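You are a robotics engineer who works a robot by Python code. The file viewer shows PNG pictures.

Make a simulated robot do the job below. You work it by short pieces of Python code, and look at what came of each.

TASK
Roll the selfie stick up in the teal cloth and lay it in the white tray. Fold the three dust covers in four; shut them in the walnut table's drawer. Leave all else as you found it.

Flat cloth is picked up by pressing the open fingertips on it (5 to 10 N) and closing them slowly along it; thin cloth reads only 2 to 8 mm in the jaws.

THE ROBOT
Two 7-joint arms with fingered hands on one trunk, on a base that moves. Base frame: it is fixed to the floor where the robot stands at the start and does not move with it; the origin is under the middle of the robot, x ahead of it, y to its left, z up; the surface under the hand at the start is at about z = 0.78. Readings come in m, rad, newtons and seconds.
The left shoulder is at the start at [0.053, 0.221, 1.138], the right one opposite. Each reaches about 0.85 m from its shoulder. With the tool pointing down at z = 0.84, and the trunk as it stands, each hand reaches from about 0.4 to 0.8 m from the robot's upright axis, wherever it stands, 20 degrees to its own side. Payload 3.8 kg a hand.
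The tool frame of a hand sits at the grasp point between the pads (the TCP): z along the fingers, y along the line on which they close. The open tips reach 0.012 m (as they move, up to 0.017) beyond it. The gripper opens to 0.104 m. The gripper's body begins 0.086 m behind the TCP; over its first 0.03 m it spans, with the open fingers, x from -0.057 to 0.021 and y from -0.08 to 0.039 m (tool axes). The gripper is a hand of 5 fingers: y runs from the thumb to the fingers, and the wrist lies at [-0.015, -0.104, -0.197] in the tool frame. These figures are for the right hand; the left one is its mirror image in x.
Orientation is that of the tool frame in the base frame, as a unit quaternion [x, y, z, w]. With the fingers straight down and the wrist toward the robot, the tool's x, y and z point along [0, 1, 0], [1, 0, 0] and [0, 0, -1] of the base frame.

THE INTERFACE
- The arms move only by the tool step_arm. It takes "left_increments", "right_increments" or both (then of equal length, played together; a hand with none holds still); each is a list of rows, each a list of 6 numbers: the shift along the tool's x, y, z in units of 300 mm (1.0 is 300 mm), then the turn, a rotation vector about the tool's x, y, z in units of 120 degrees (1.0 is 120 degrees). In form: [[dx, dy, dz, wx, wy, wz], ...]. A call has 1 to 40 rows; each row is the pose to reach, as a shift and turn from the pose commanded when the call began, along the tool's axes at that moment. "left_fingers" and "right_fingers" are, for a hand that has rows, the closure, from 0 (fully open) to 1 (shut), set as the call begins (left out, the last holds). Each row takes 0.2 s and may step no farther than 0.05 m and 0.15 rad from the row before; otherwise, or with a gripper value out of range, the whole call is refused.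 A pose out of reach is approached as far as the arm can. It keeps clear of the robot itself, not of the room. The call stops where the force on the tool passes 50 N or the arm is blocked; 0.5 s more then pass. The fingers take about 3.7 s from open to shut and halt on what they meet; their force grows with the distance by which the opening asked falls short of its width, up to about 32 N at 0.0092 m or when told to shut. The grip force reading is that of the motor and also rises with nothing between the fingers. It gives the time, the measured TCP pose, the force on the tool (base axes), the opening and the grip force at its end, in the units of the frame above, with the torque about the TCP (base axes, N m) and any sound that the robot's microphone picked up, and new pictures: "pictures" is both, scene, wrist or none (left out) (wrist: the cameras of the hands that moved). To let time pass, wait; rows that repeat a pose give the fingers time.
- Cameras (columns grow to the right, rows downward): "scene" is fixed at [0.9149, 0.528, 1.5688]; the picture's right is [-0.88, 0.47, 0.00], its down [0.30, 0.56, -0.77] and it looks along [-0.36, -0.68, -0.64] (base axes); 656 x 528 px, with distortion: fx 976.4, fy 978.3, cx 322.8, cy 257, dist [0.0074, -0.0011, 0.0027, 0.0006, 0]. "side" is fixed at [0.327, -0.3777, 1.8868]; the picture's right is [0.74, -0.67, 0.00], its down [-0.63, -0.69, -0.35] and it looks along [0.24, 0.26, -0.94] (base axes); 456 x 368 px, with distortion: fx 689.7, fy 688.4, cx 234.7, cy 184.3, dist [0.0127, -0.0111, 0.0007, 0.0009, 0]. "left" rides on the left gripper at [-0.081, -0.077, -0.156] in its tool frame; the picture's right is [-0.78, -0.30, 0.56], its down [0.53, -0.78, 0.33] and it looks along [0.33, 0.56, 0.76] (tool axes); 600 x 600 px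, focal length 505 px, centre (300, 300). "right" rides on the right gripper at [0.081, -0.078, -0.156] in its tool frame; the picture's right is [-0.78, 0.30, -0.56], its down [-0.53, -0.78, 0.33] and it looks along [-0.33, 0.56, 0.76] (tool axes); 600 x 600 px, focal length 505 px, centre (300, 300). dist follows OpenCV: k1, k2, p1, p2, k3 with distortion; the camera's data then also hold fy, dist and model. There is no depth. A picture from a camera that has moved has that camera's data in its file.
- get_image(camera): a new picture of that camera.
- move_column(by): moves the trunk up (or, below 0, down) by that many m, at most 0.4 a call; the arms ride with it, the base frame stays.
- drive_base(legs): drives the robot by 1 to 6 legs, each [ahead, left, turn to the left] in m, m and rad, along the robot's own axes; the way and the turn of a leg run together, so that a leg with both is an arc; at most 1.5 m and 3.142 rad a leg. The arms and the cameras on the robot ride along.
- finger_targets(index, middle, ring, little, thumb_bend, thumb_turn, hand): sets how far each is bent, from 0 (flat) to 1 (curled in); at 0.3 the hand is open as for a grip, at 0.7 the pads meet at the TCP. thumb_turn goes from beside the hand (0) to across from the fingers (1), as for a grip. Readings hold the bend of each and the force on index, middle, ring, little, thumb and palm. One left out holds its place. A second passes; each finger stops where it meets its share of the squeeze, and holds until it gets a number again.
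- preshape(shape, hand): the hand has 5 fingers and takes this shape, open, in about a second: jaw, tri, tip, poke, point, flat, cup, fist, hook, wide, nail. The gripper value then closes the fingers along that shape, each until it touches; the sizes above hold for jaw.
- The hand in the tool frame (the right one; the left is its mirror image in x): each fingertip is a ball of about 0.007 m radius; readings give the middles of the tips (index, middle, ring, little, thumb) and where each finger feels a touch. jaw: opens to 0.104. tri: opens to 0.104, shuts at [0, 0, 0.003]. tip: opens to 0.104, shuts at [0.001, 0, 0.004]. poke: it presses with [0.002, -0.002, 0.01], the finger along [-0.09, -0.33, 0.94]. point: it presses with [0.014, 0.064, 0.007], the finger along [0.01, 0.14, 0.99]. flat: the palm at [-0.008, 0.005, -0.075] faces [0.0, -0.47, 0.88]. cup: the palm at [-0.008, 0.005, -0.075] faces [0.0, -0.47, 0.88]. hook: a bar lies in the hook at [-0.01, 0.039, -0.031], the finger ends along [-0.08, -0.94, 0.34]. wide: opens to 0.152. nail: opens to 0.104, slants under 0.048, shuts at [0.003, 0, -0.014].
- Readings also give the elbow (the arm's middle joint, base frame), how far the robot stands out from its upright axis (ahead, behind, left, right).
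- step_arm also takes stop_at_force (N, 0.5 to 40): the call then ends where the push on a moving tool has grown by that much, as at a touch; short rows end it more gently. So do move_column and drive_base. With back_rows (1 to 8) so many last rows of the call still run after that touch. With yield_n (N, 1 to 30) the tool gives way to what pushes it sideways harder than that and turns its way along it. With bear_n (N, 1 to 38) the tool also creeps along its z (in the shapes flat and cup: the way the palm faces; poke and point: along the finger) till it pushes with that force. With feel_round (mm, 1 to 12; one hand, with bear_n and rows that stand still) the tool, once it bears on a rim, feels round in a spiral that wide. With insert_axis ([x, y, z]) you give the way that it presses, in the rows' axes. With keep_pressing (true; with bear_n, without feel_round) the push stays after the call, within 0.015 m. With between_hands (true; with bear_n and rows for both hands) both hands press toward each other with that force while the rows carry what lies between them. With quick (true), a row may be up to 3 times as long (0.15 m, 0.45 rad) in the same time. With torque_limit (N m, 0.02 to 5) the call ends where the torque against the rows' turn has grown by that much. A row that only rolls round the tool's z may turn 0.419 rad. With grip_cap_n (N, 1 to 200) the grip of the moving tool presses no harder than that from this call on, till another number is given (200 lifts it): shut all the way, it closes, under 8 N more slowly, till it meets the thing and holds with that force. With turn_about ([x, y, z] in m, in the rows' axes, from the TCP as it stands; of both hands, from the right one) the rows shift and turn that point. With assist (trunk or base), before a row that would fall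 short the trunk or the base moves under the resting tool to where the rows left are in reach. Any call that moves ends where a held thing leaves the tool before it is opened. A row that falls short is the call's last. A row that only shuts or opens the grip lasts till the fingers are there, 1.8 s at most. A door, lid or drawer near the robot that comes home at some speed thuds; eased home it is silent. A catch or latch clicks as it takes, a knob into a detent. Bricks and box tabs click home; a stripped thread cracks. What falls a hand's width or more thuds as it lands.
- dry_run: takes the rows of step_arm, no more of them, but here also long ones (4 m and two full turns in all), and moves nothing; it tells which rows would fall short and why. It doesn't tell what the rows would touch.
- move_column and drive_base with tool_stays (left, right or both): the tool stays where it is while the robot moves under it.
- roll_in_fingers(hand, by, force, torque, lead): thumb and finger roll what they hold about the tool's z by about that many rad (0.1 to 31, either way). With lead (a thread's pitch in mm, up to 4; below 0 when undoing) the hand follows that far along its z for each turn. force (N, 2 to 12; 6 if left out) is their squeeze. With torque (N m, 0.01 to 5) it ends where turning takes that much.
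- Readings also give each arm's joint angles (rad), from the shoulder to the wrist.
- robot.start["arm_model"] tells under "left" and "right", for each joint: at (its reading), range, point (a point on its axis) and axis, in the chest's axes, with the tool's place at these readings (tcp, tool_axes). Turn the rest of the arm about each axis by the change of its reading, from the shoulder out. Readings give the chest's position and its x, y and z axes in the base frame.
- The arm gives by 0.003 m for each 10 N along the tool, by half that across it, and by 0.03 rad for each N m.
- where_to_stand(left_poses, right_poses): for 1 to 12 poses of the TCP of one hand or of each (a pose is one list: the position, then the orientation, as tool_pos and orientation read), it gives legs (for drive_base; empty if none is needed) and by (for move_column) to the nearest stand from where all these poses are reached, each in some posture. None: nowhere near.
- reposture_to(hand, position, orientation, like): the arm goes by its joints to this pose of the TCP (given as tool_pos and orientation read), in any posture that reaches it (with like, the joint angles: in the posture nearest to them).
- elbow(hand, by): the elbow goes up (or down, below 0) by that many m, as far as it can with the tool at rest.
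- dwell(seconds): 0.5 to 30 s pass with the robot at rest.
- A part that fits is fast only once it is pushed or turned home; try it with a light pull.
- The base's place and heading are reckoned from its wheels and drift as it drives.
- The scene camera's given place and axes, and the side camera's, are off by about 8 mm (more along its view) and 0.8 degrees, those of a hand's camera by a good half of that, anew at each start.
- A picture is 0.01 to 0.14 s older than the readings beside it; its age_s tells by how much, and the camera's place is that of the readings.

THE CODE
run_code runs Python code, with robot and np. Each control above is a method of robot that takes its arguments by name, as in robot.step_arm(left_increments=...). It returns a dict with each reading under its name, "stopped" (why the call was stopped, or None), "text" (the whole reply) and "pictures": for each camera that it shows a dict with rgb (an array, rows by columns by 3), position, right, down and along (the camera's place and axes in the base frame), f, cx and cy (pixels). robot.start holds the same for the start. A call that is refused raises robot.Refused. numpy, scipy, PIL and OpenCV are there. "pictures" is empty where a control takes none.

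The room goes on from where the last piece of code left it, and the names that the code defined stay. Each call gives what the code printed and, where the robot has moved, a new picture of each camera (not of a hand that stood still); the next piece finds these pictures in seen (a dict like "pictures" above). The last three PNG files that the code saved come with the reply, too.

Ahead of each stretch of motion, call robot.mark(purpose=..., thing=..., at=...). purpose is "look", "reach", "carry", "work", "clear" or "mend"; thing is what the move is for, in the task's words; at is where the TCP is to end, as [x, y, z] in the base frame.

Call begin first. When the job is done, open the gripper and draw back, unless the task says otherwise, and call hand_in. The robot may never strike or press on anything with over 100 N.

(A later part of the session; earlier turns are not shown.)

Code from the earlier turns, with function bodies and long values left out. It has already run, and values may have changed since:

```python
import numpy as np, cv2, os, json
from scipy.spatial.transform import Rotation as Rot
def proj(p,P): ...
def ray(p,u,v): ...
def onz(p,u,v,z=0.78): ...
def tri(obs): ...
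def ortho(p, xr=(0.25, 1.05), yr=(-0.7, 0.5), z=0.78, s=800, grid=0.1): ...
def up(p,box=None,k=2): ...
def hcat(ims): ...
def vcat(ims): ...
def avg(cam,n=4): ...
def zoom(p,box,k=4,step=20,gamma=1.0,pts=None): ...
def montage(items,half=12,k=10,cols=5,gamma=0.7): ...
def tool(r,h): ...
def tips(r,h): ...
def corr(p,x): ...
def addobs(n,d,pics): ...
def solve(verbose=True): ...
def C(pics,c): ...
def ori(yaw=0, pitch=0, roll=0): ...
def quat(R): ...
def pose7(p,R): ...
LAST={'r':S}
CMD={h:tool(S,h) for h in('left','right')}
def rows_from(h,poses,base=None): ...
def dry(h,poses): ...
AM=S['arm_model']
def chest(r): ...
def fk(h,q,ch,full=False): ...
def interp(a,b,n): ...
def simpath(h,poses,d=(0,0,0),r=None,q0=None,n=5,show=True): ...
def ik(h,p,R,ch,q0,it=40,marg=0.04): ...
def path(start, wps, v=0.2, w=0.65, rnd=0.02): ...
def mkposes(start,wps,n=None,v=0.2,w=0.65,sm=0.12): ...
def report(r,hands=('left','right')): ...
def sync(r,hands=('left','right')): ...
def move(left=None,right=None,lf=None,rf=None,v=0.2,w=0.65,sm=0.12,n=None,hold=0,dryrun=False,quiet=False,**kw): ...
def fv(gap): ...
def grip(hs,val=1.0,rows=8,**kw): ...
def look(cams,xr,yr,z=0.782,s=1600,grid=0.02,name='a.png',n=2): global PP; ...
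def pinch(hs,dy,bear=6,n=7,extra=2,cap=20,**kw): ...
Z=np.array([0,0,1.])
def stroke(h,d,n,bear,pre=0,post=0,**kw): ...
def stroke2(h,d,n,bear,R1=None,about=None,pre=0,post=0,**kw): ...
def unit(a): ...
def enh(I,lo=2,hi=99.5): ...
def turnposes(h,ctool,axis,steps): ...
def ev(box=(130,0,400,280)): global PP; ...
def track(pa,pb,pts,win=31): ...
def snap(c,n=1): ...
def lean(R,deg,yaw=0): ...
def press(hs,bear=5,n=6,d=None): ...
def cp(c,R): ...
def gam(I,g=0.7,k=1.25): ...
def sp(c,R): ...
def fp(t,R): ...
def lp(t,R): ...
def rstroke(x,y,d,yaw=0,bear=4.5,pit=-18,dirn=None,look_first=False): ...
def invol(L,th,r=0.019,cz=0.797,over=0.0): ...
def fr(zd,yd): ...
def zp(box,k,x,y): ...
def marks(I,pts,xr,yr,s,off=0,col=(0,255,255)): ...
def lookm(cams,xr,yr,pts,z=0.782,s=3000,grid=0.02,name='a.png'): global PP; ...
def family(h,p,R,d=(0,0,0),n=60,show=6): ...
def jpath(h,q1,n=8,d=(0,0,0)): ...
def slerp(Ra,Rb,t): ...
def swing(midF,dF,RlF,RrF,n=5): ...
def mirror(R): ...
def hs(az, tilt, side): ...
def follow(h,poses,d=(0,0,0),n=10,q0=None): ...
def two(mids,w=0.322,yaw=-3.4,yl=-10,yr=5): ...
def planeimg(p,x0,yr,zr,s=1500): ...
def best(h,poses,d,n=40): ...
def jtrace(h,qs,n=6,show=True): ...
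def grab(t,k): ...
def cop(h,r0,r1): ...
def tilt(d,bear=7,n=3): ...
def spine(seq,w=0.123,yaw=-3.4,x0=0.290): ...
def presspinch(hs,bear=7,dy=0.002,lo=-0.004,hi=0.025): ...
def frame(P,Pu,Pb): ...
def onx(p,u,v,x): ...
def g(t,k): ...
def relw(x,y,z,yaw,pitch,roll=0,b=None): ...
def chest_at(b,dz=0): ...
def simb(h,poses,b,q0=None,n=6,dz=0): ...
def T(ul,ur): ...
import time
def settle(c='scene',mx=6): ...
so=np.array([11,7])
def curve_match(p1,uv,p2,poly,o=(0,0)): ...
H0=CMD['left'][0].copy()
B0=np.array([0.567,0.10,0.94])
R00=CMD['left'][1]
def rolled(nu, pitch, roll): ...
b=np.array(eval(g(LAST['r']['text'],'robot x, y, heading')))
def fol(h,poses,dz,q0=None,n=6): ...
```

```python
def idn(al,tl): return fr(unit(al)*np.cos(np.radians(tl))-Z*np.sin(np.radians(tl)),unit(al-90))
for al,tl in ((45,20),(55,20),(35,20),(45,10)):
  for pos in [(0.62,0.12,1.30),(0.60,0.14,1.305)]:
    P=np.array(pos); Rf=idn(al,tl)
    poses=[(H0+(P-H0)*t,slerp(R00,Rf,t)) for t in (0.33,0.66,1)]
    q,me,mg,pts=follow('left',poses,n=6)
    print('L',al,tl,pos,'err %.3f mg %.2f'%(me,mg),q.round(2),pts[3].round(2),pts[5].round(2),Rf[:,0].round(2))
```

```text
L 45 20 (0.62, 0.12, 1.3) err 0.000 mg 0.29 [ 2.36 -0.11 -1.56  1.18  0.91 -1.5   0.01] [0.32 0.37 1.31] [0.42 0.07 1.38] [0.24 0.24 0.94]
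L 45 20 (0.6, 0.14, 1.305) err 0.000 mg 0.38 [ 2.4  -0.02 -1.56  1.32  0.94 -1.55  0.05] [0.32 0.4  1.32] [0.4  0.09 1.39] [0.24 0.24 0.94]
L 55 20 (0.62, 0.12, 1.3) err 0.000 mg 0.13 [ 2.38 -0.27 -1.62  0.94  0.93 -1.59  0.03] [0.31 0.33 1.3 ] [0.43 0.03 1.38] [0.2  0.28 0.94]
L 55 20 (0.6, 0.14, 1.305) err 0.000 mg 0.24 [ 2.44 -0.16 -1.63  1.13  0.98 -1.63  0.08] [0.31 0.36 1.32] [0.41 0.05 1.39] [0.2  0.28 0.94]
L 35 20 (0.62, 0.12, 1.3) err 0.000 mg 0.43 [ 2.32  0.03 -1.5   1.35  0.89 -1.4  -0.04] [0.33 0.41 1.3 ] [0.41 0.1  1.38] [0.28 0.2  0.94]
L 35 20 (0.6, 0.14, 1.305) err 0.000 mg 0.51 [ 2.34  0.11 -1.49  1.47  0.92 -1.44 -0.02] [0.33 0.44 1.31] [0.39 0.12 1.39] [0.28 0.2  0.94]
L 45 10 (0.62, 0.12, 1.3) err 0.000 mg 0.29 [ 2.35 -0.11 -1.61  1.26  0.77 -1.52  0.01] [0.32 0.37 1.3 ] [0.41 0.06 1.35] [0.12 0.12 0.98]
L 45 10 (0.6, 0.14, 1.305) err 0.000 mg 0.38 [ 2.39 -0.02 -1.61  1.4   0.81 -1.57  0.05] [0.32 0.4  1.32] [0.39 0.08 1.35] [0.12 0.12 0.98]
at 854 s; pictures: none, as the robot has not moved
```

```python
robot.mark(purpose='work',thing='purple dust cover (turn its corner toward the right hand)',at=[0.61,0.11,1.305])
P=np.array([0.61,0.11,1.305]); Rf=idn(45,20)
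W=[(H0+(P-H0)*t,slerp(R00,Rf,t)) for t in (0.5,1)]
r=move(left=W,dryrun=True,w=0.55)
if 'every row is in reach' in r['text']:
    r=move(left=W,w=0.55)
time.sleep(2.5); settle()
ps=snap('scene',2); pl=snap('left',1); pr=snap('right',1); pd=snap('side',2)
hcat([zoom(ps,(300,0,520,528),k=1.8,step=20,gamma=0.6),vcat([zoom(pd,(90,0,240,140),k=3.4,step=20,gamma=0.6),zoom(pr,(0,310,255,540),k=2,step=20,gamma=0.6)]),zoom(pl,(250,250,600,600),k=1.8,step=20,gamma=0.55)]).save('a.png')
```

```text
14 rows; every row is in reach
left 
t=857.2 stopped: None []
  left [0.6093 0.1097 1.3051] ypr [-44.9  -0.2  69.8] F [0.8, -0.3, -0.1] gap 0.0 grip 19.9 ff [0.0, 0.1, 0.1, 0.1, 0.1, 0.1] q [ 2.44 -0.14 -1.63  1.16  1.02 -1.48  0.05] elb [0.31 0.36 1.32]
settled 0 0
at 858 s; pictures: scene, left, side, a.png
```

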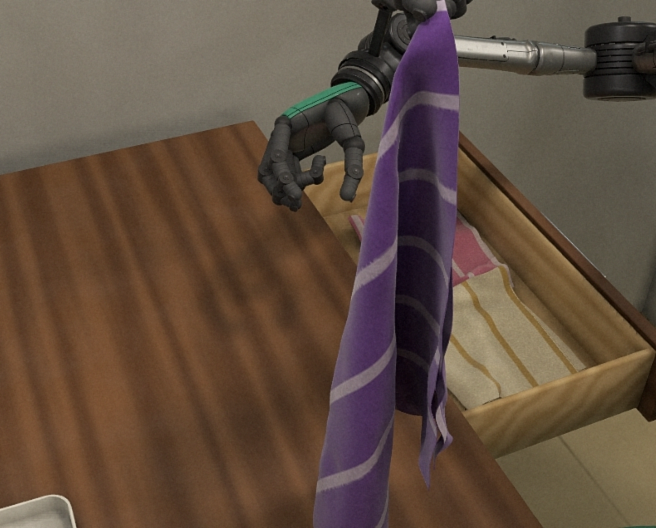

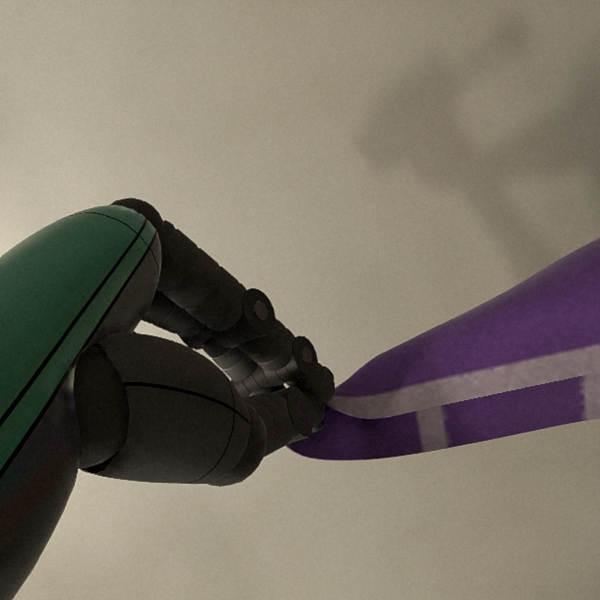

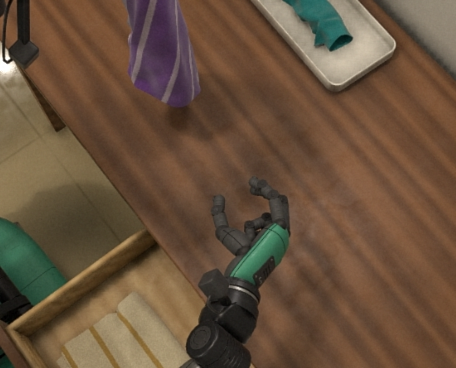

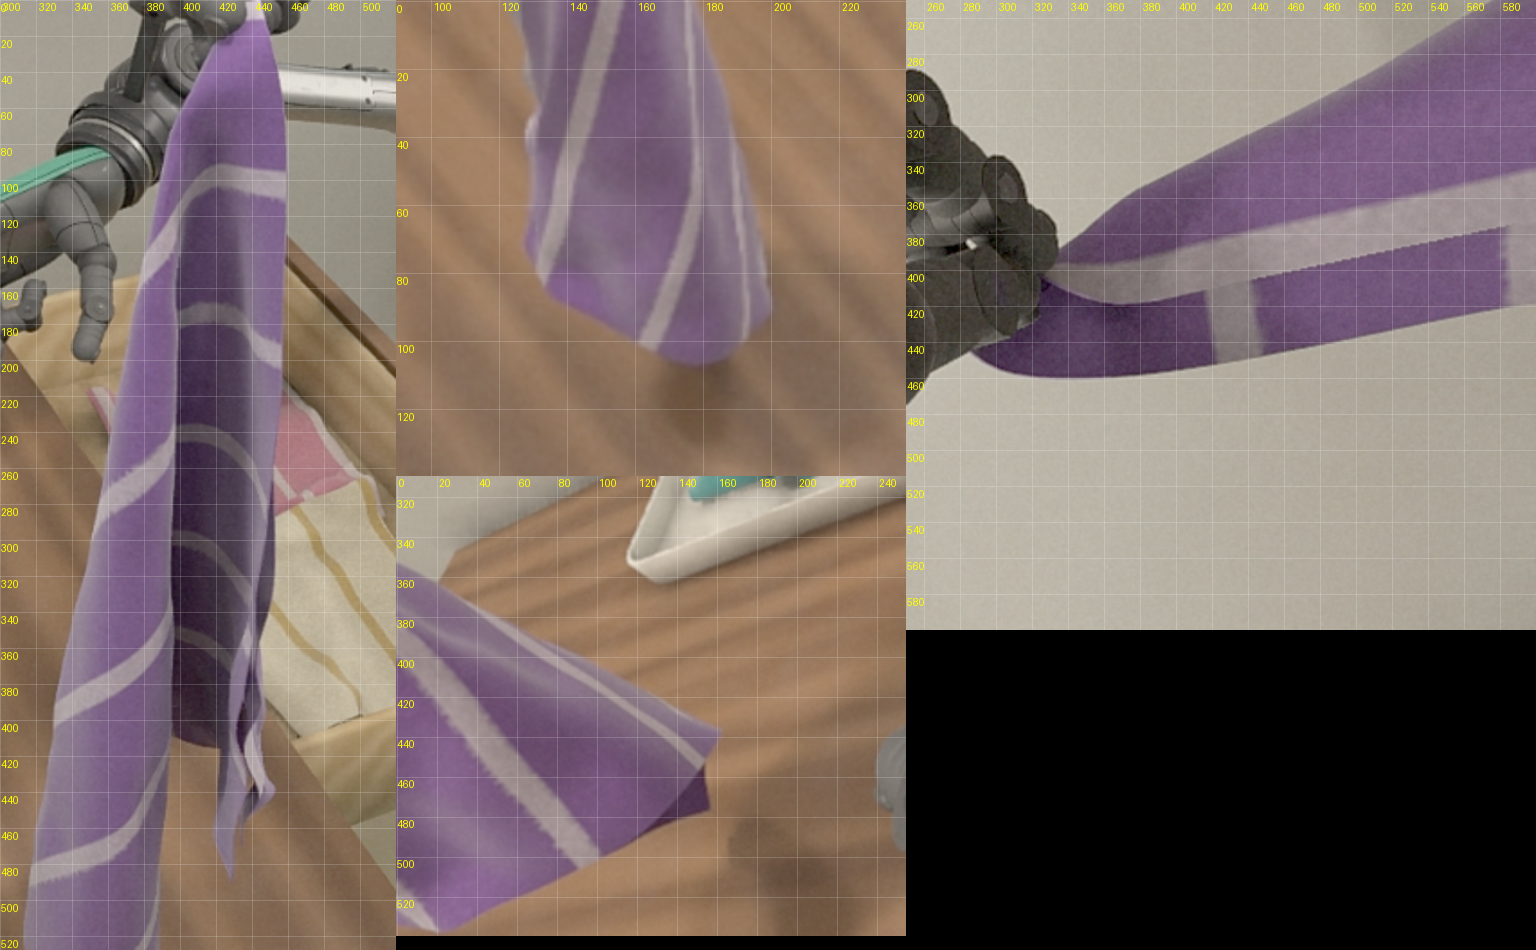

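```python
ps=snap('scene',4); pd=snap('side',4); pr=snap('right',2)
hcat([zoom(ps,(380,300,480,500),k=5,step=10,gamma=0.55),zoom(pd,(110,0,170,100),k=9,step=10,gamma=0.55),zoom(pr,(0,440,120,560),k=4,step=10,gamma=0.55)]).save('a.png')
for uv in [(428,487),(452,440),(419,463)]:
    print(uv,[(onz(ps,*(np.array(uv)+so),z).round(3),proj(pd,onz(ps,*(np.array(uv)+so),z)).round(0),round(float(np.linalg.norm(onz(ps,*(np.array(uv)+so),z)-CMD['left'][0])),3)) for z in (0.92,0.94,0.96,0.98)])
```

```text
(428, 487) [(array([0.592, 0.165, 0.92 ]), array([132.,  55.]), 0.389), (array([0.602, 0.176, 0.94 ]), array([130.,  40.]), 0.371), (array([0.611, 0.188, 0.96 ]), array([129.,  25.]), 0.354), (array([0.621, 0.199, 0.98 ]), array([127.,   9.]), 0.337)]
(452, 440) [(array([0.549, 0.134, 0.92 ]), array([123.,  84.]), 0.391), (array([0.56 , 0.147, 0.94 ]), array([121.,  68.]), 0.37), (array([0.571, 0.159, 0.96 ]), array([120.,  52.]), 0.351), (array([0.582, 0.172, 0.98 ]), array([118.,  35.]), 0.332)]
(419, 463) [(array([0.586, 0.142, 0.92 ]), array([138.,  67.]), 0.387), (array([0.596, 0.154, 0.94 ]), array([136.,  52.]), 0.368), (array([0.606, 0.166, 0.96 ]), array([135.,  36.]), 0.35), (array([0.616, 0.178, 0.98 ]), array([133.,  20.]), 0.332)]
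at 858 s; pictures: a.png
```

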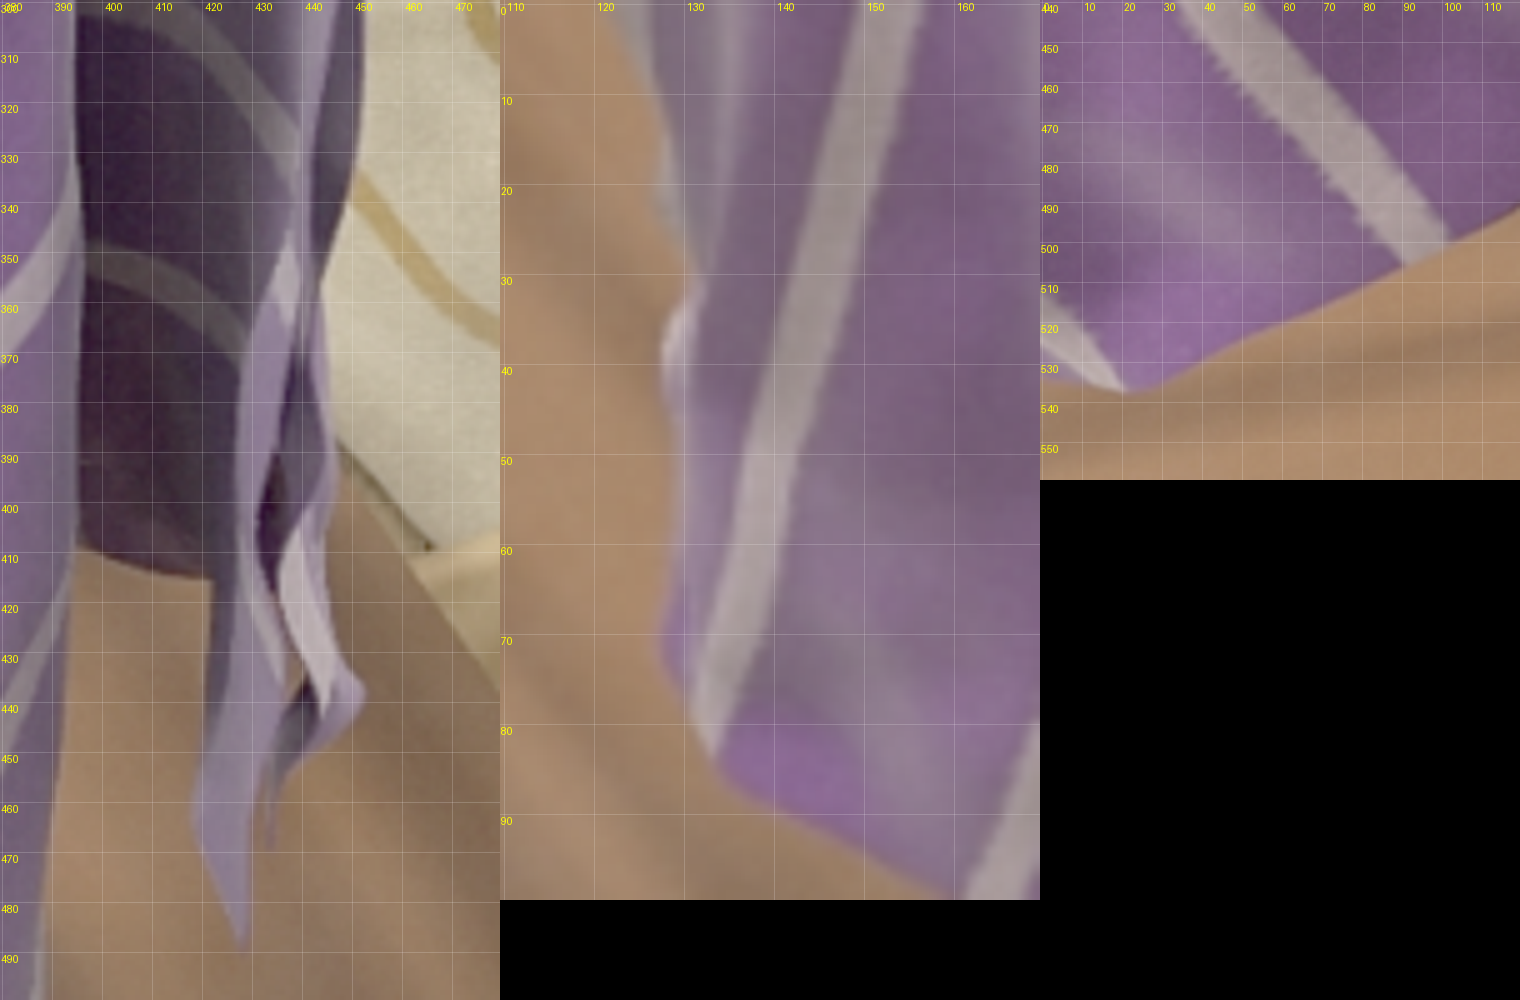

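```python
H0=CMD['left'][0].copy()
for al,tl in ((-75,20),(-90,20),(-100,20),(-90,35),(-100,35)):
  for pos in [(0.53,0.10,1.305),(0.50,0.05,1.305),(0.55,0.04,1.305)]:
    P=np.array(pos)
    poses=[(H0+(P-H0)*t,idn(45+(al-45)*t,20+(tl-20)*t)) for t in (0.25,0.5,0.75,1)]
    q,me,mg,pts=follow('left',poses,n=6)
    print('L',al,tl,pos,'err %.3f mg %.2f'%(me,mg),q.round(2),pts[3].round(2),pts[5].round(2))
```

```text
L -75 20 (0.53, 0.1, 1.305) err 0.000 mg 0.43 [ 1.73  0.07 -0.6   1.04  2.12 -1.58 -2.09] [0.38 0.44 1.16] [0.58 0.3  1.39]
L -75 20 (0.5, 0.05, 1.305) err 0.000 mg 0.41 [ 1.72  0.01 -0.65  1.13  2.09 -1.46 -2.03] [0.38 0.42 1.16] [0.55 0.25 1.39]
L -75 20 (0.55, 0.04, 1.305) err 0.000 mg 0.29 [ 1.86 -0.11 -0.64  0.71  2.09 -1.57 -2.23] [0.37 0.38 1.2 ] [0.6  0.24 1.39]
L -90 20 (0.53, 0.1, 1.305) err 0.000 mg 0.09 [ 1.94 -0.12 -0.59  0.47  2.2  -1.92 -2.39] [0.37 0.38 1.22] [0.63 0.28 1.39]
L -90 20 (0.5, 0.05, 1.305) err 0.000 mg 0.23 [ 1.87 -0.15 -0.61  0.67  2.2  -1.77 -2.3 ] [0.37 0.37 1.2 ] [0.6  0.23 1.39]
L -90 20 (0.55, 0.04, 1.305) err 0.032 mg 0.15 [ 2.   -0.25 -0.57  0.3   2.13 -1.83 -2.49] [0.35 0.35 1.24] [0.63 0.23 1.38]
L -100 20 (0.53, 0.1, 1.305) err 0.031 mg 0.04 [ 2.06 -0.09 -1.19  0.36  2.82 -1.97 -2.58] [0.36 0.38 1.24] [0.64 0.27 1.38]
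L -100 20 (0.5, 0.05, 1.305) err 0.017 mg 0.04 [ 2.03 -0.25 -0.74  0.3   2.39 -1.97 -2.51] [0.35 0.34 1.24] [0.62 0.22 1.38]
L -100 20 (0.55, 0.04, 1.305) err 0.067 mg 0.08 [ 1.98 -0.26 -0.51  0.3   2.11 -1.93 -2.53] [0.35 0.34 1.23] [0.63 0.23 1.37]
L -90 35 (0.53, 0.1, 1.305) err 0.023 mg 0.04 [ 2.19 -0.13 -1.37  0.3   2.82 -1.97 -2.41] [0.34 0.37 1.27] [0.62 0.26 1.42]
L -90 35 (0.5, 0.05, 1.305) err 0.013 mg 0.05 [ 2.11 -0.28 -0.67  0.3   2.14 -1.96 -2.29] [0.34 0.34 1.26] [0.59 0.21 1.43]
L -90 35 (0.55, 0.04, 1.305) err 0.061 mg 0.12 [ 2.08 -0.25 -0.69  0.3   2.12 -1.89 -2.35] [0.34 0.34 1.26] [0.61 0.22 1.41]
L -100 35 (0.53, 0.1, 1.305) err 0.059 mg 0.04 [ 2.15 -0.07 -1.34  0.43  2.82 -1.97 -2.47] [0.35 0.38 1.26] [0.62 0.26 1.41]
L -100 35 (0.5, 0.05, 1.305) err 0.045 mg 0.04 [ 2.18 -0.22 -1.32  0.31  2.82 -1.97 -2.45] [0.34 0.34 1.27] [0.6  0.2  1.42]
L -100 35 (0.55, 0.04, 1.305) err 0.093 mg 0.04 [ 2.07 -0.26 -0.72  0.3   2.18 -1.97 -2.43] [0.35 0.34 1.25] [0.61 0.22 1.4 ]
at 858 s; pictures: none, as the robot has not moved
```

```python
P=np.array([0.50,0.06,1.31])
W=[(H0+(P-H0)*t,idn(45+(-85-45)*t,20)) for t in (0.25,0.5,0.75,1)]
WR_=[(np.array([0.60,-0.125,1.0]),hs(100,20,-1))]
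simpath('right',WR_)
r=move(left=W,right=WR_,dryrun=True,w=0.55)
if 'every row is in reach' in r['text']:
    r=move(left=W,right=WR_,w=0.55)
time.sleep(2.5); settle()
ps=snap('scene',3); pl=snap('left',1); pr=snap('right',2); pd=snap('side',3)
hcat([zoom(ps,(360,0,600,528),k=1.8,step=20,gamma=0.6),zoom(pd,(60,60,240,220),k=3.4,step=20,gamma=0.6),zoom(pr,(0,280,300,600),k=2,step=20,gamma=0.6)]).save('a.png')
```

```text
right [ 0.6   -0.125  1.   ] err 0.000 0.00 (max 0.000 0.00) q [ 0.72  0.85 -0.05  1.18  1.98 -1.42  0.1 ] elbow [ 0.22 -0.23  0.99] wrist [ 0.53 -0.33  1.05]
23 rows; every row is in reach
left 
t=863.1 stopped: None []
  left [0.4994 0.0595 1.3101] ypr [-175.1   -0.2   70.3] F [0.1, -0.5, -0.2] gap 0.0 grip 19.9 ff [0.1, 0.0, 0.0, 0.0, 0.0, 0.1] q [ 1.89  0.02 -0.87  0.87  2.44 -1.59 -2.26] elb [0.38 0.42 1.2 ]
  right [ 0.5999 -0.125   1.0004] ypr [ 9.7 -0.  70. ] F [1.3, 0.0, -2.0] gap 0.0383 grip 0.1 ff [0.0, 0.0, 0.0, 0.0, 0.1, 0.0] q [ 0.72  0.89 -0.1   1.19  2.04 -1.39  0.1 ] elb [ 0.22 -0.23  1.  ]
settled 0 1
at 866 s; pictures: scene, right, left, side, a.png
```

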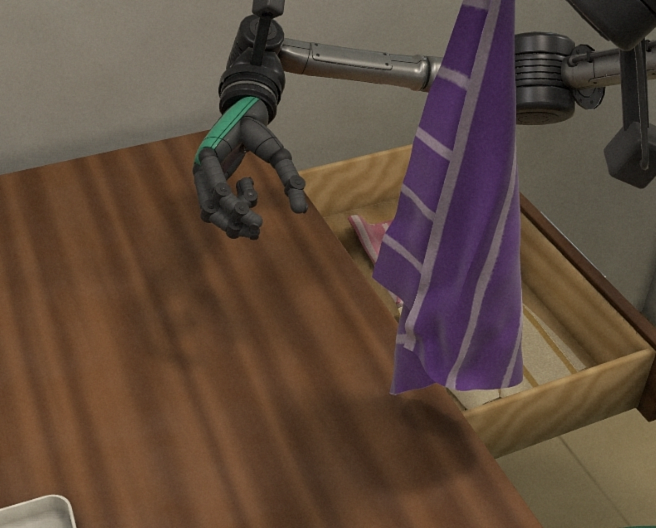

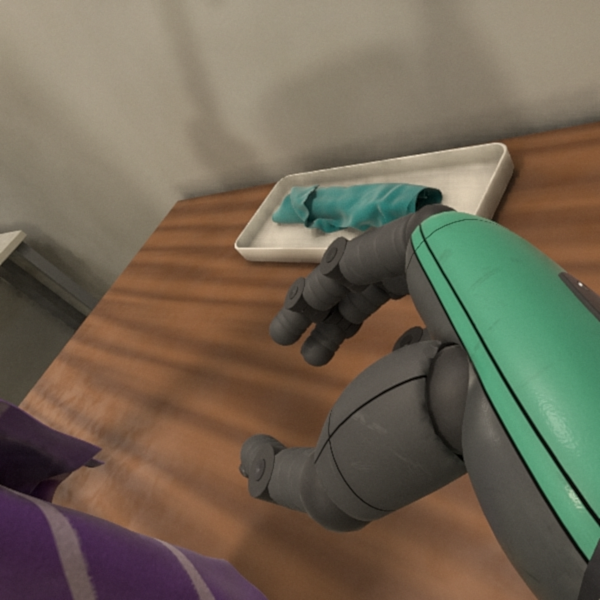

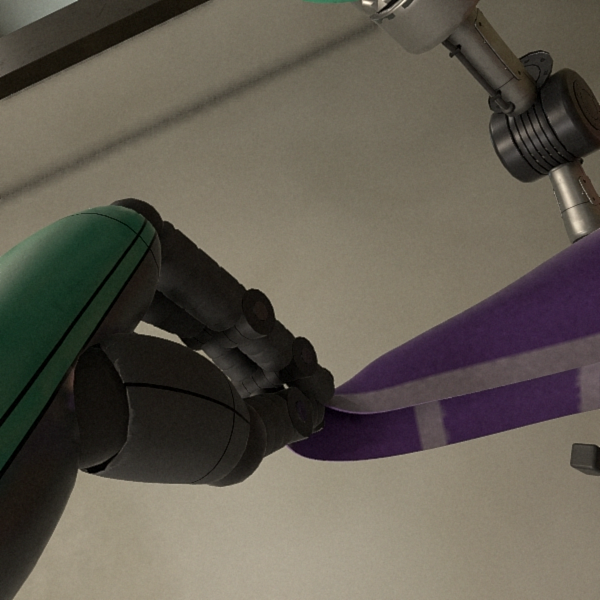

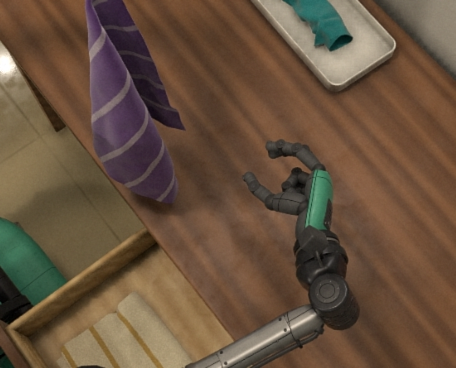

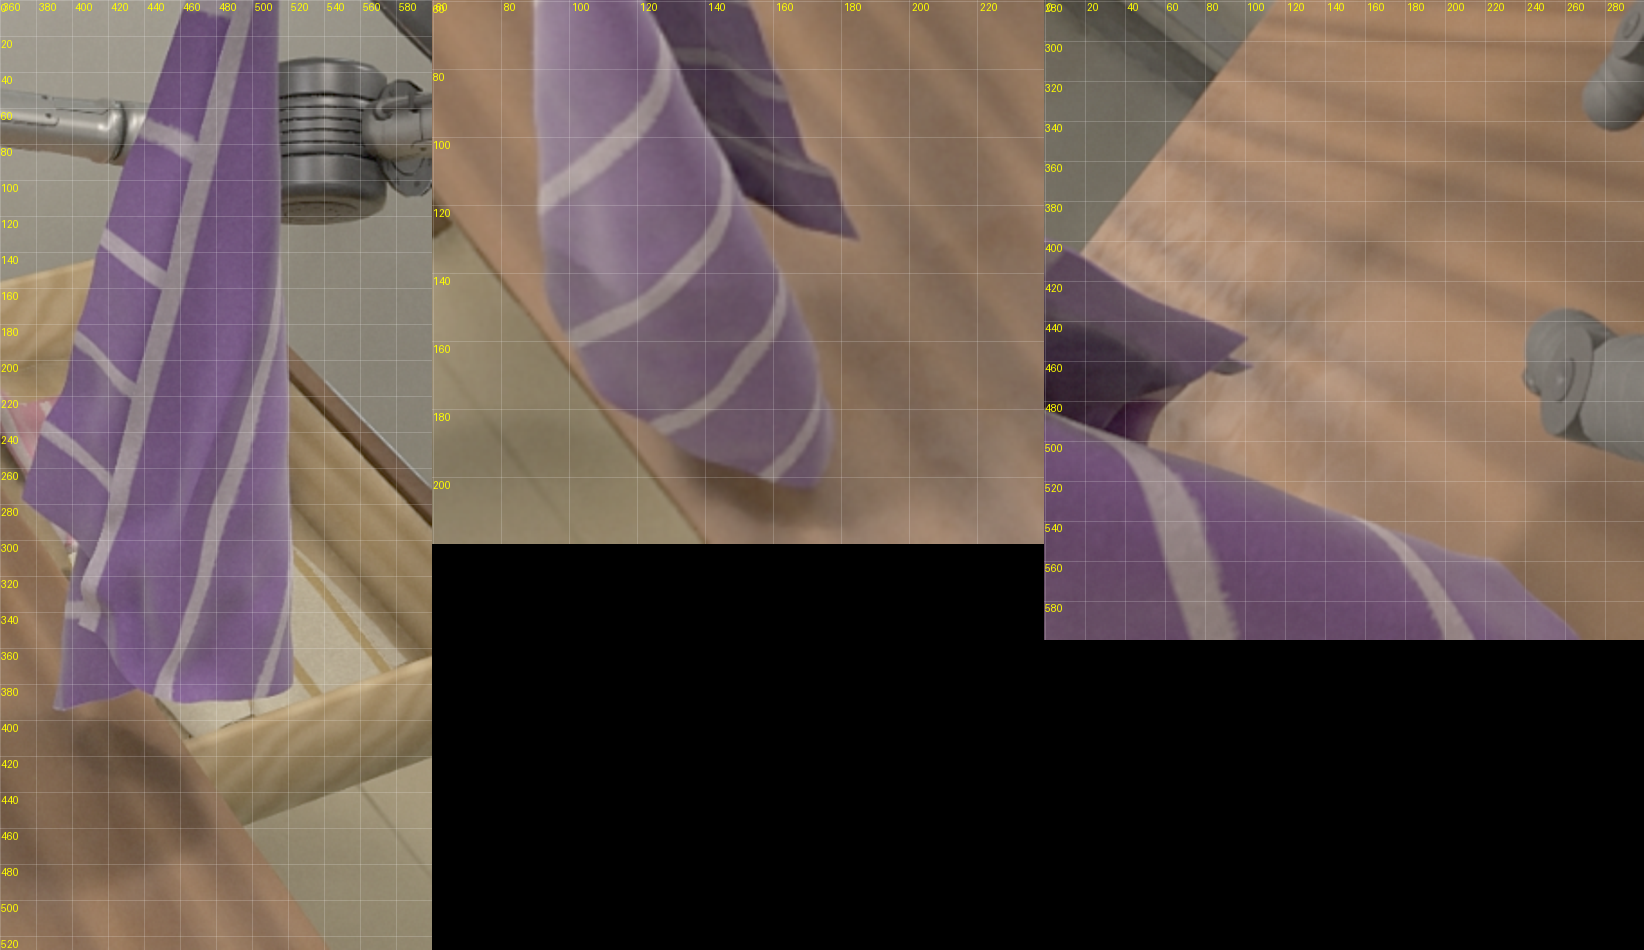

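```python
tp=tips(LAST['r'],'right'); print('right tips: side',[proj(pd,t).round(0) for t in tp[[0,1,4]]],'scene',[proj(ps,t).round(0) for t in tp[[0,1,4]]])
def T3(nm,*obs):
    X,e=tri(list(obs)); print(nm,X.round(4),np.round(e,1)); return X
C=T3('C scene+side',(ps,372,277),(pd,185,130))
T3('C scene+right',(ps,372,277),(pr,101,449))
T3('C side+right',(pd,185,130),(pr,101,449))
T3('B scene+right',(ps,403,347),(pr,104,463))
T3('D scene+right',(ps,391,394),(pr,104,463))
Cu=T3('C up s5',(ps,383,237),(pd,178,112))
T3('C up s4',(ps,401,187),(pd,165,88))
hcat([zoom(ps,(350,160,470,400),k=4,step=10,gamma=0.55),zoom(pd,(120,50,200,140),k=6,step=10,gamma=0.55),zoom(pr,(0,390,130,510),k=4.4,step=10,gamma=0.5)]).save('a.png')
```

```text
right tips: side [array([267., 140.]), array([271., 147.]), array([247., 171.])] scene [array([255., 222.]), array([251., 233.]), array([297., 206.])]
C scene+side [ 0.5527 -0.019   0.9882] [0.3 0.2]
C scene+right [ 0.556  -0.0136  0.9936] [0.2 0.4]
C side+right [ 0.5533 -0.0222  0.9974] [1.9 5.8]
B scene+right [0.5532 0.0414 0.9554] [0.8 1.2]
D scene+right [0.5657 0.0676 0.9346] [15.5 21.8]
C up s5 [ 0.5497 -0.0119  1.038 ] [1.2 0.7]
C up s4 [ 0.5436 -0.0001  1.0963] [1.2 0.8]
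at 866 s; pictures: a.png
```

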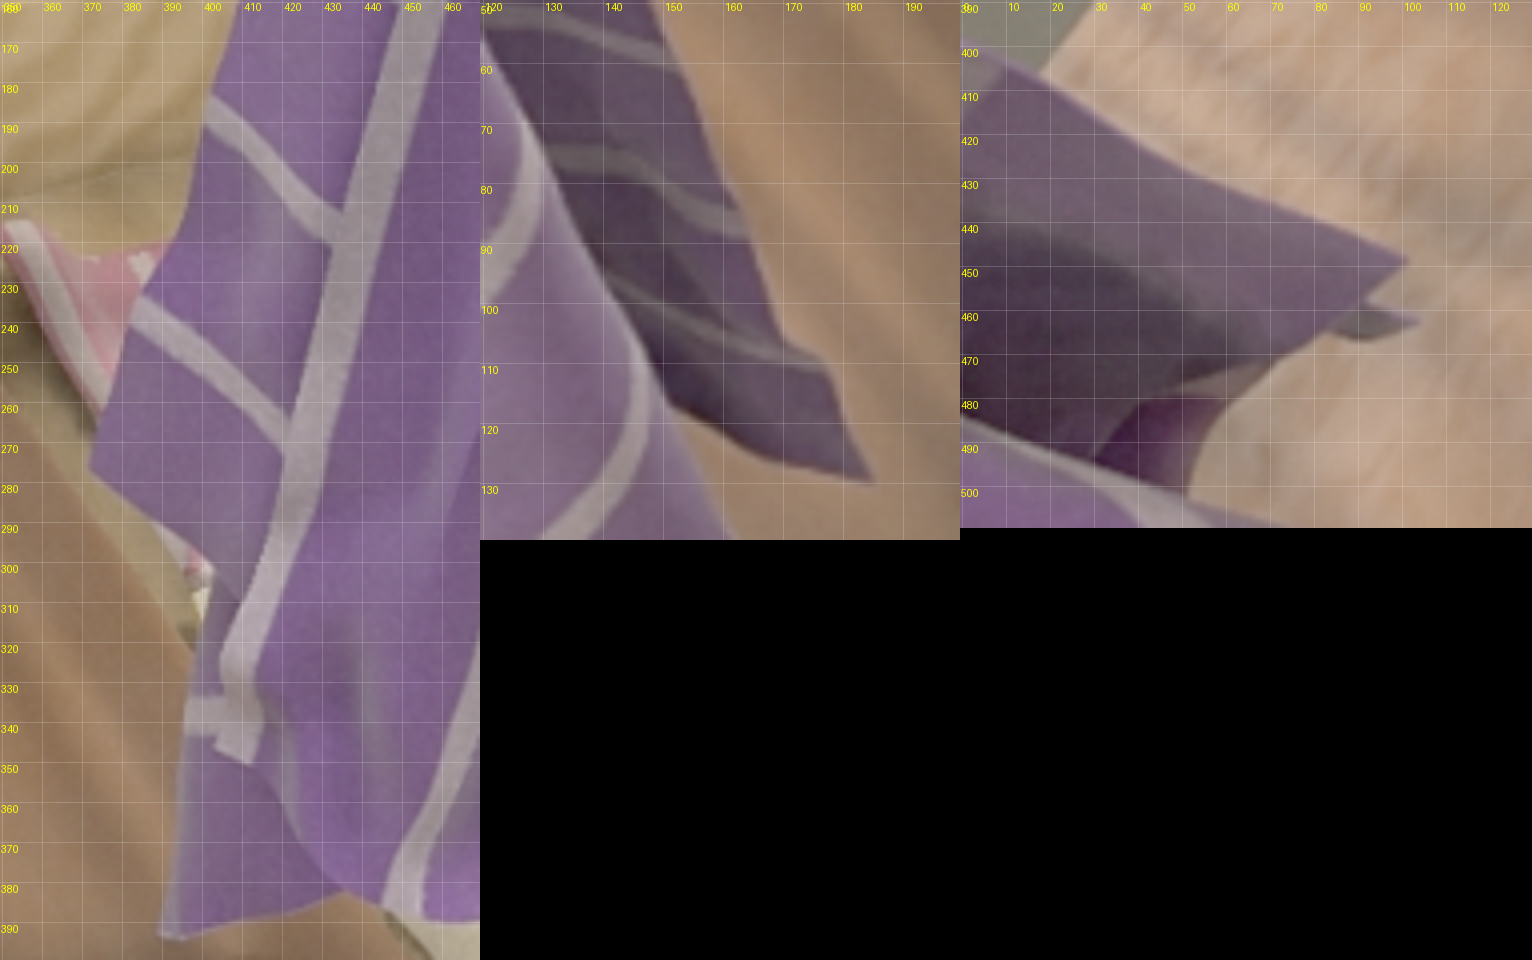

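```python
Cb,e=curve_match(ps,(400,299),pd,[(185,130),(167,126),(152,117)]); print(Cb,e)
Cb2,e=curve_match(ps,(400,299),pr,[(101,449),(85,463),(70,472),(45,477)]); print(Cb2,e)
Cs=tri([(ps,372,277),(pd,185,130)])[0]
u1,u2,n=frame(Cs,Cu,Cb)
Cr=tri([(ps,372,277),(pr,101,449)])[0]
zd=u2*np.cos(np.radians(8))-u1*np.sin(np.radians(8)); print(zd.round(2),np.degrees(np.arctan2(zd[1],zd[0])))
```

```text
[0.539 0.009 0.979] 0.2
[0.543 0.014 0.985] 0.2
u1 [-0.06  0.14  0.99] u2 [-0.42  0.86 -0.28] ang 98 n [-0.9  -0.44  0.01]
[-0.41  0.83 -0.42] 116.23746338667728
at 866 s; pictures: none, as the robot has not moved
```

```python
Rr=hs(112,20,-1)
G=np.array([0.555,-0.016,0.991])+0.016*u1+0.015*u2; print(G)
robot.mark(purpose='reach',thing='purple dust cover (the neighbouring corner)',at=[float(x) for x in G])
W=[(G-Rr[:,2]*0.05,Rr)]
simpath('right',W+[(G,Rr)])
r=move(right=W,v=0.1,rf=fv(0.032))
ps=snap('scene',2); pr=snap('right',1); pd=snap('side',2)
tp=tips(r,'right')
hcat([zoom(ps,(290,170,470,370),k=3.2,step=20,gamma=0.6,pts=[proj(ps,t) for t in tp[[0,1,4]]]),zoom(pd,(130,70,260,190),k=4,step=20,gamma=0.6,pts=[proj(pd,t) for t in tp[[0,1,4]]]),zoom(pr,(80,280,340,520),k=2.2,step=20,gamma=0.55,pts=[proj(pr,x) for x in (G,Cr,CMD['right'][0])])]).save('a.png')
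```

```text
[ 0.5477 -0.0008  1.0026]
   right [ 0.565 -0.044  1.02 ] err 0.000 0.00 (max 0.000 0.00) q [ 0.71  0.8  -0.09  1.38  2.01 -1.47  0.19] elbow [ 0.23 -0.22  0.98] wrist [ 0.54 -0.26  1.07]
   right [ 0.548 -0.001  1.003] err 0.000 0.00 (max 0.000 0.00) q [ 0.58  0.76 -0.06  1.56  1.96 -1.38  0.25] elbow [ 0.21 -0.21  0.95] wrist [ 0.52 -0.22  1.06]
t=867.6 stopped: None []
  right [ 0.5653 -0.0445  1.0197] ypr [21.7  0.  70. ] F [1.3, 0.4, -2.0] gap 0.0328 grip 0.1 ff [0.1, 0.0, 0.1, 0.0, 0.0, 0.0] q [ 0.71  0.86 -0.16  1.39  2.08 -1.42  0.17] elb [ 0.22 -0.23  0.99]
at 868 s; pictures: scene, right, side, a.png
```

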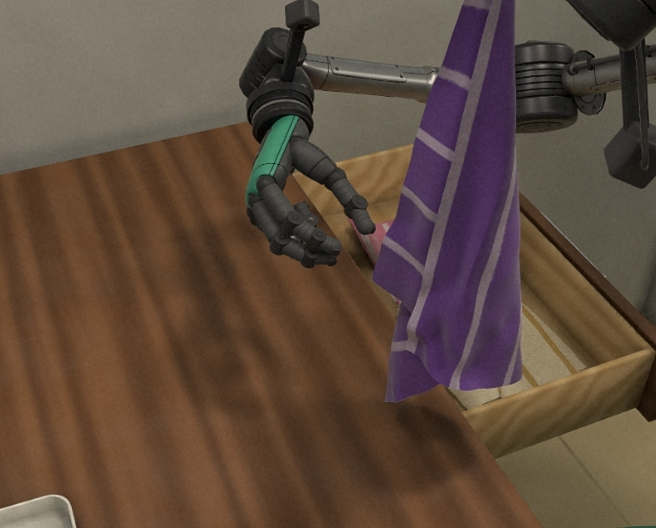

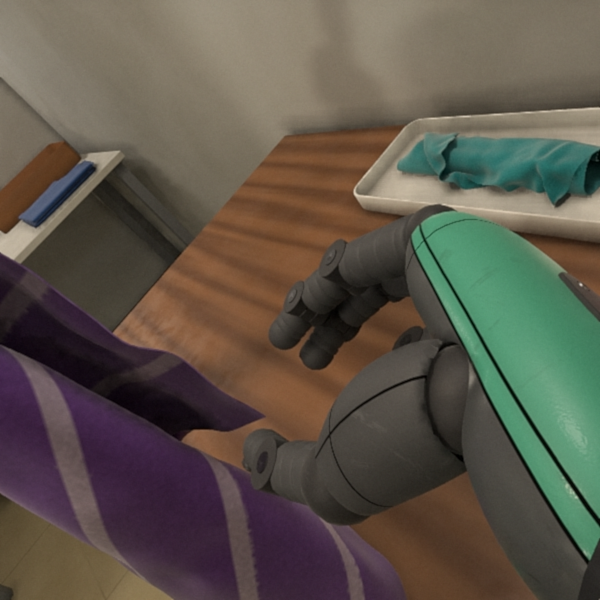

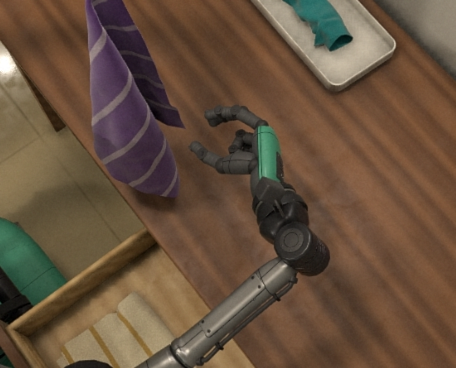

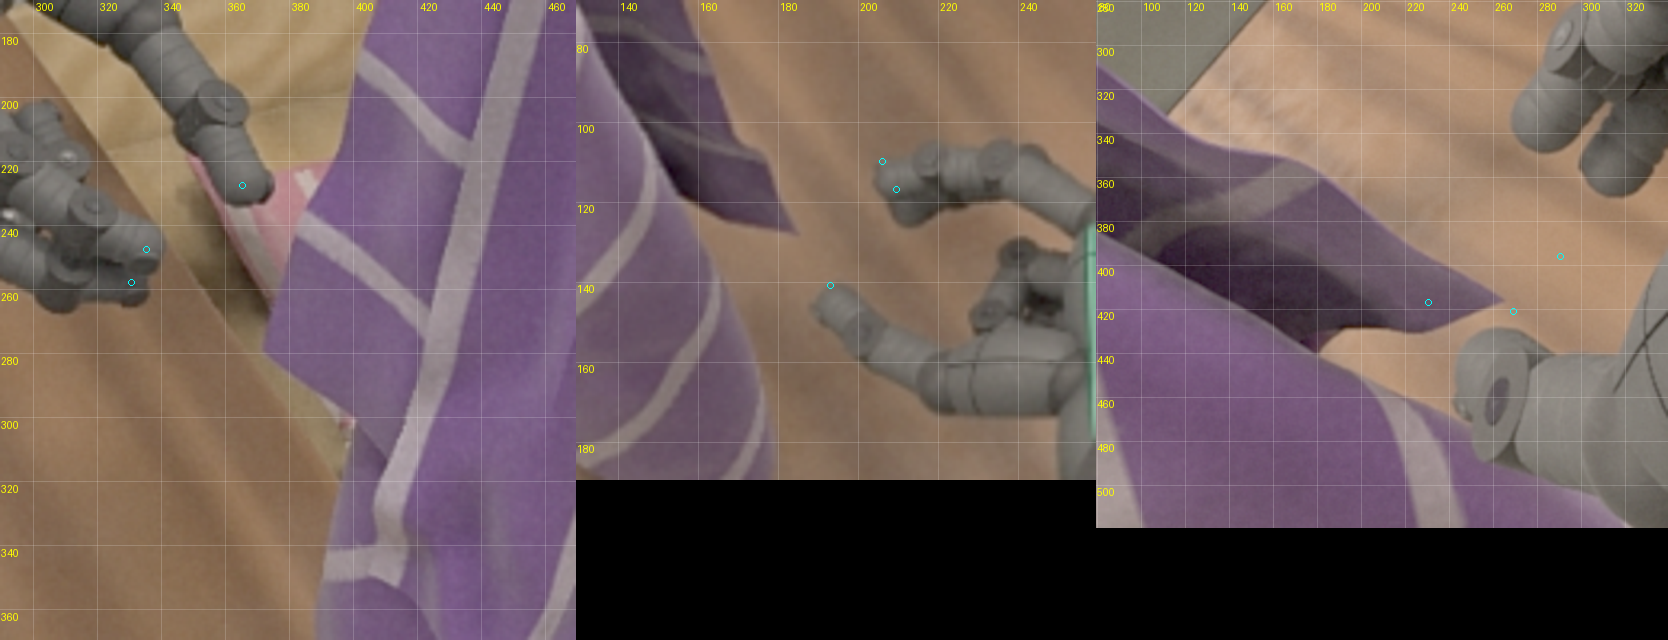

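```python
Cn=tri([(ps,372,280),(pr,265,416),(pd,185,125)]); print(Cn)
G=G+np.array([0.0,0.003,-0.002])
r=move(right=[(G,Rr)],v=0.06)
ps=snap('scene',2); pr=snap('right',1); pd=snap('side',2)
hcat([zoom(ps,(290,170,470,370),k=3.2,step=20,gamma=0.6),zoom(pd,(130,70,260,190),k=4,step=20,gamma=0.6),zoom(pr,(140,280,400,520),k=2.2,step=20,gamma=0.55)]).save('a.png')
```

```text
(array([ 0.557 , -0.0123,  0.993 ]), [1.313297767263884, 5.308509089906816, 1.843460560239332])
t=869.5 stopped: None []
  right [0.5477 0.0016 1.0007] ypr [21.8 -0.  70.1] F [1.2, 0.5, -1.8] gap 0.0328 grip 0.1 ff [0.1, 0.0, 0.1, 0.0, 0.0, 0.1] q [ 0.58  0.84 -0.14  1.57  2.05 -1.3   0.22] elb [ 0.2  -0.22  0.97]
at 870 s; pictures: scene, right, side, a.png
```

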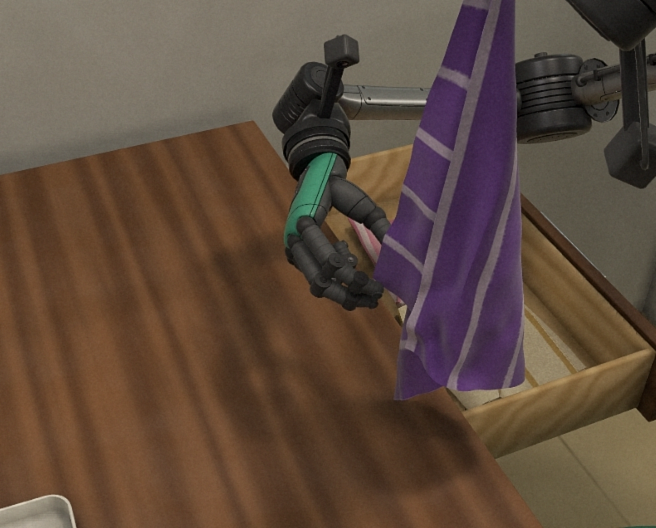

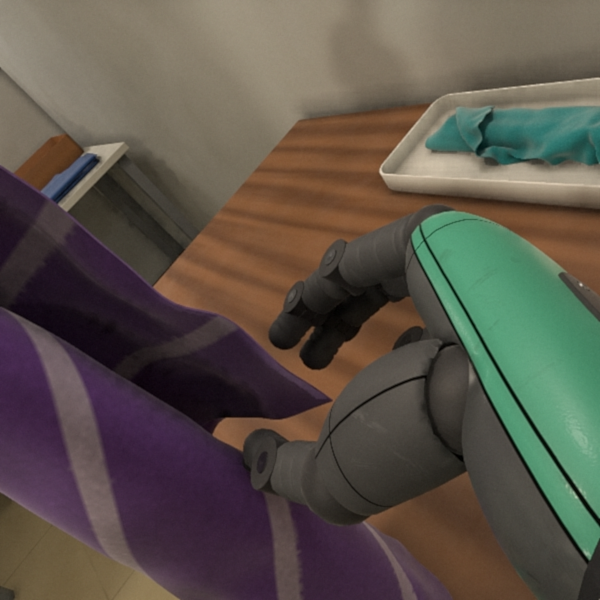

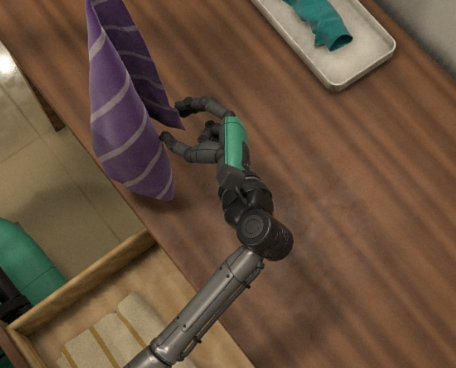

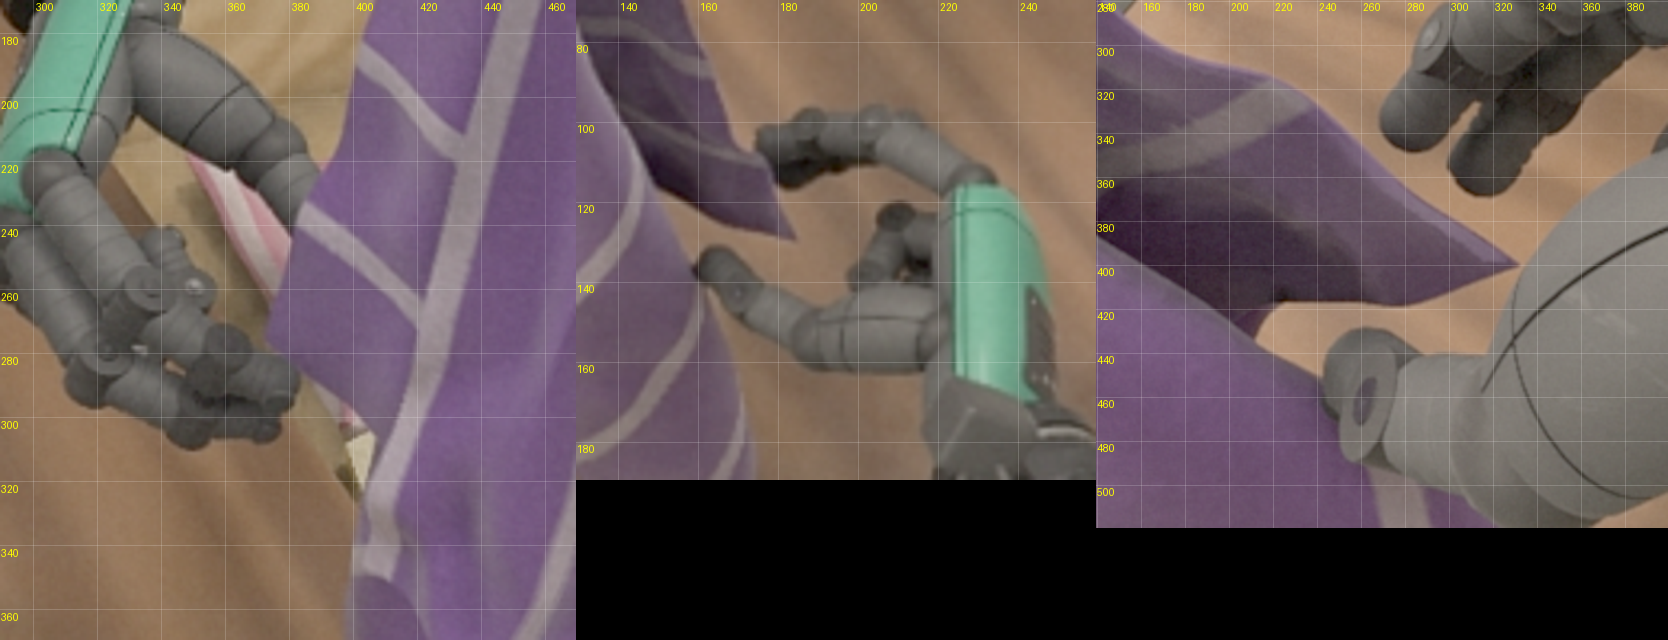

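```python
r=move(right=[(G+Rr[:,2]*0.004+Z*0.003,Rr)],rf=1.0,n=2,hold=7,grip_cap_n=20)
print(r['right_fingertips'])
ps=snap('scene',2); pr=snap('right',1); pd=snap('side',2)
hcat([zoom(ps,(290,170,470,370),k=3.2,step=20,gamma=0.6),zoom(pd,(130,70,260,190),k=4,step=20,gamma=0.6),zoom(pr,(140,280,400,520),k=2.2,step=20,gamma=0.55)]).save('a.png')
```

```text
t=872.6 stopped: None []
  right [0.5461 0.0052 1.0024] ypr [21.8 -0.  70.1] F [1.3, 0.5, -2.0] gap 0.0 grip 19.9 ff [0.0, 0.1, 0.0, 0.1, 0.0, 0.0] q [ 0.57  0.84 -0.14  1.58  2.05 -1.29  0.23] elb [ 0.2  -0.22  0.97]
[[0.0069, 0.0004, 0.004], [-0.0085, 0.0016, 0.0041], [-0.0249, -0.0075, -0.058], [-0.0358, -0.0084, -0.0643], [-0.0017, -0.0068, 0.0044]]
at 874 s; pictures: scene, right, side, a.png
```

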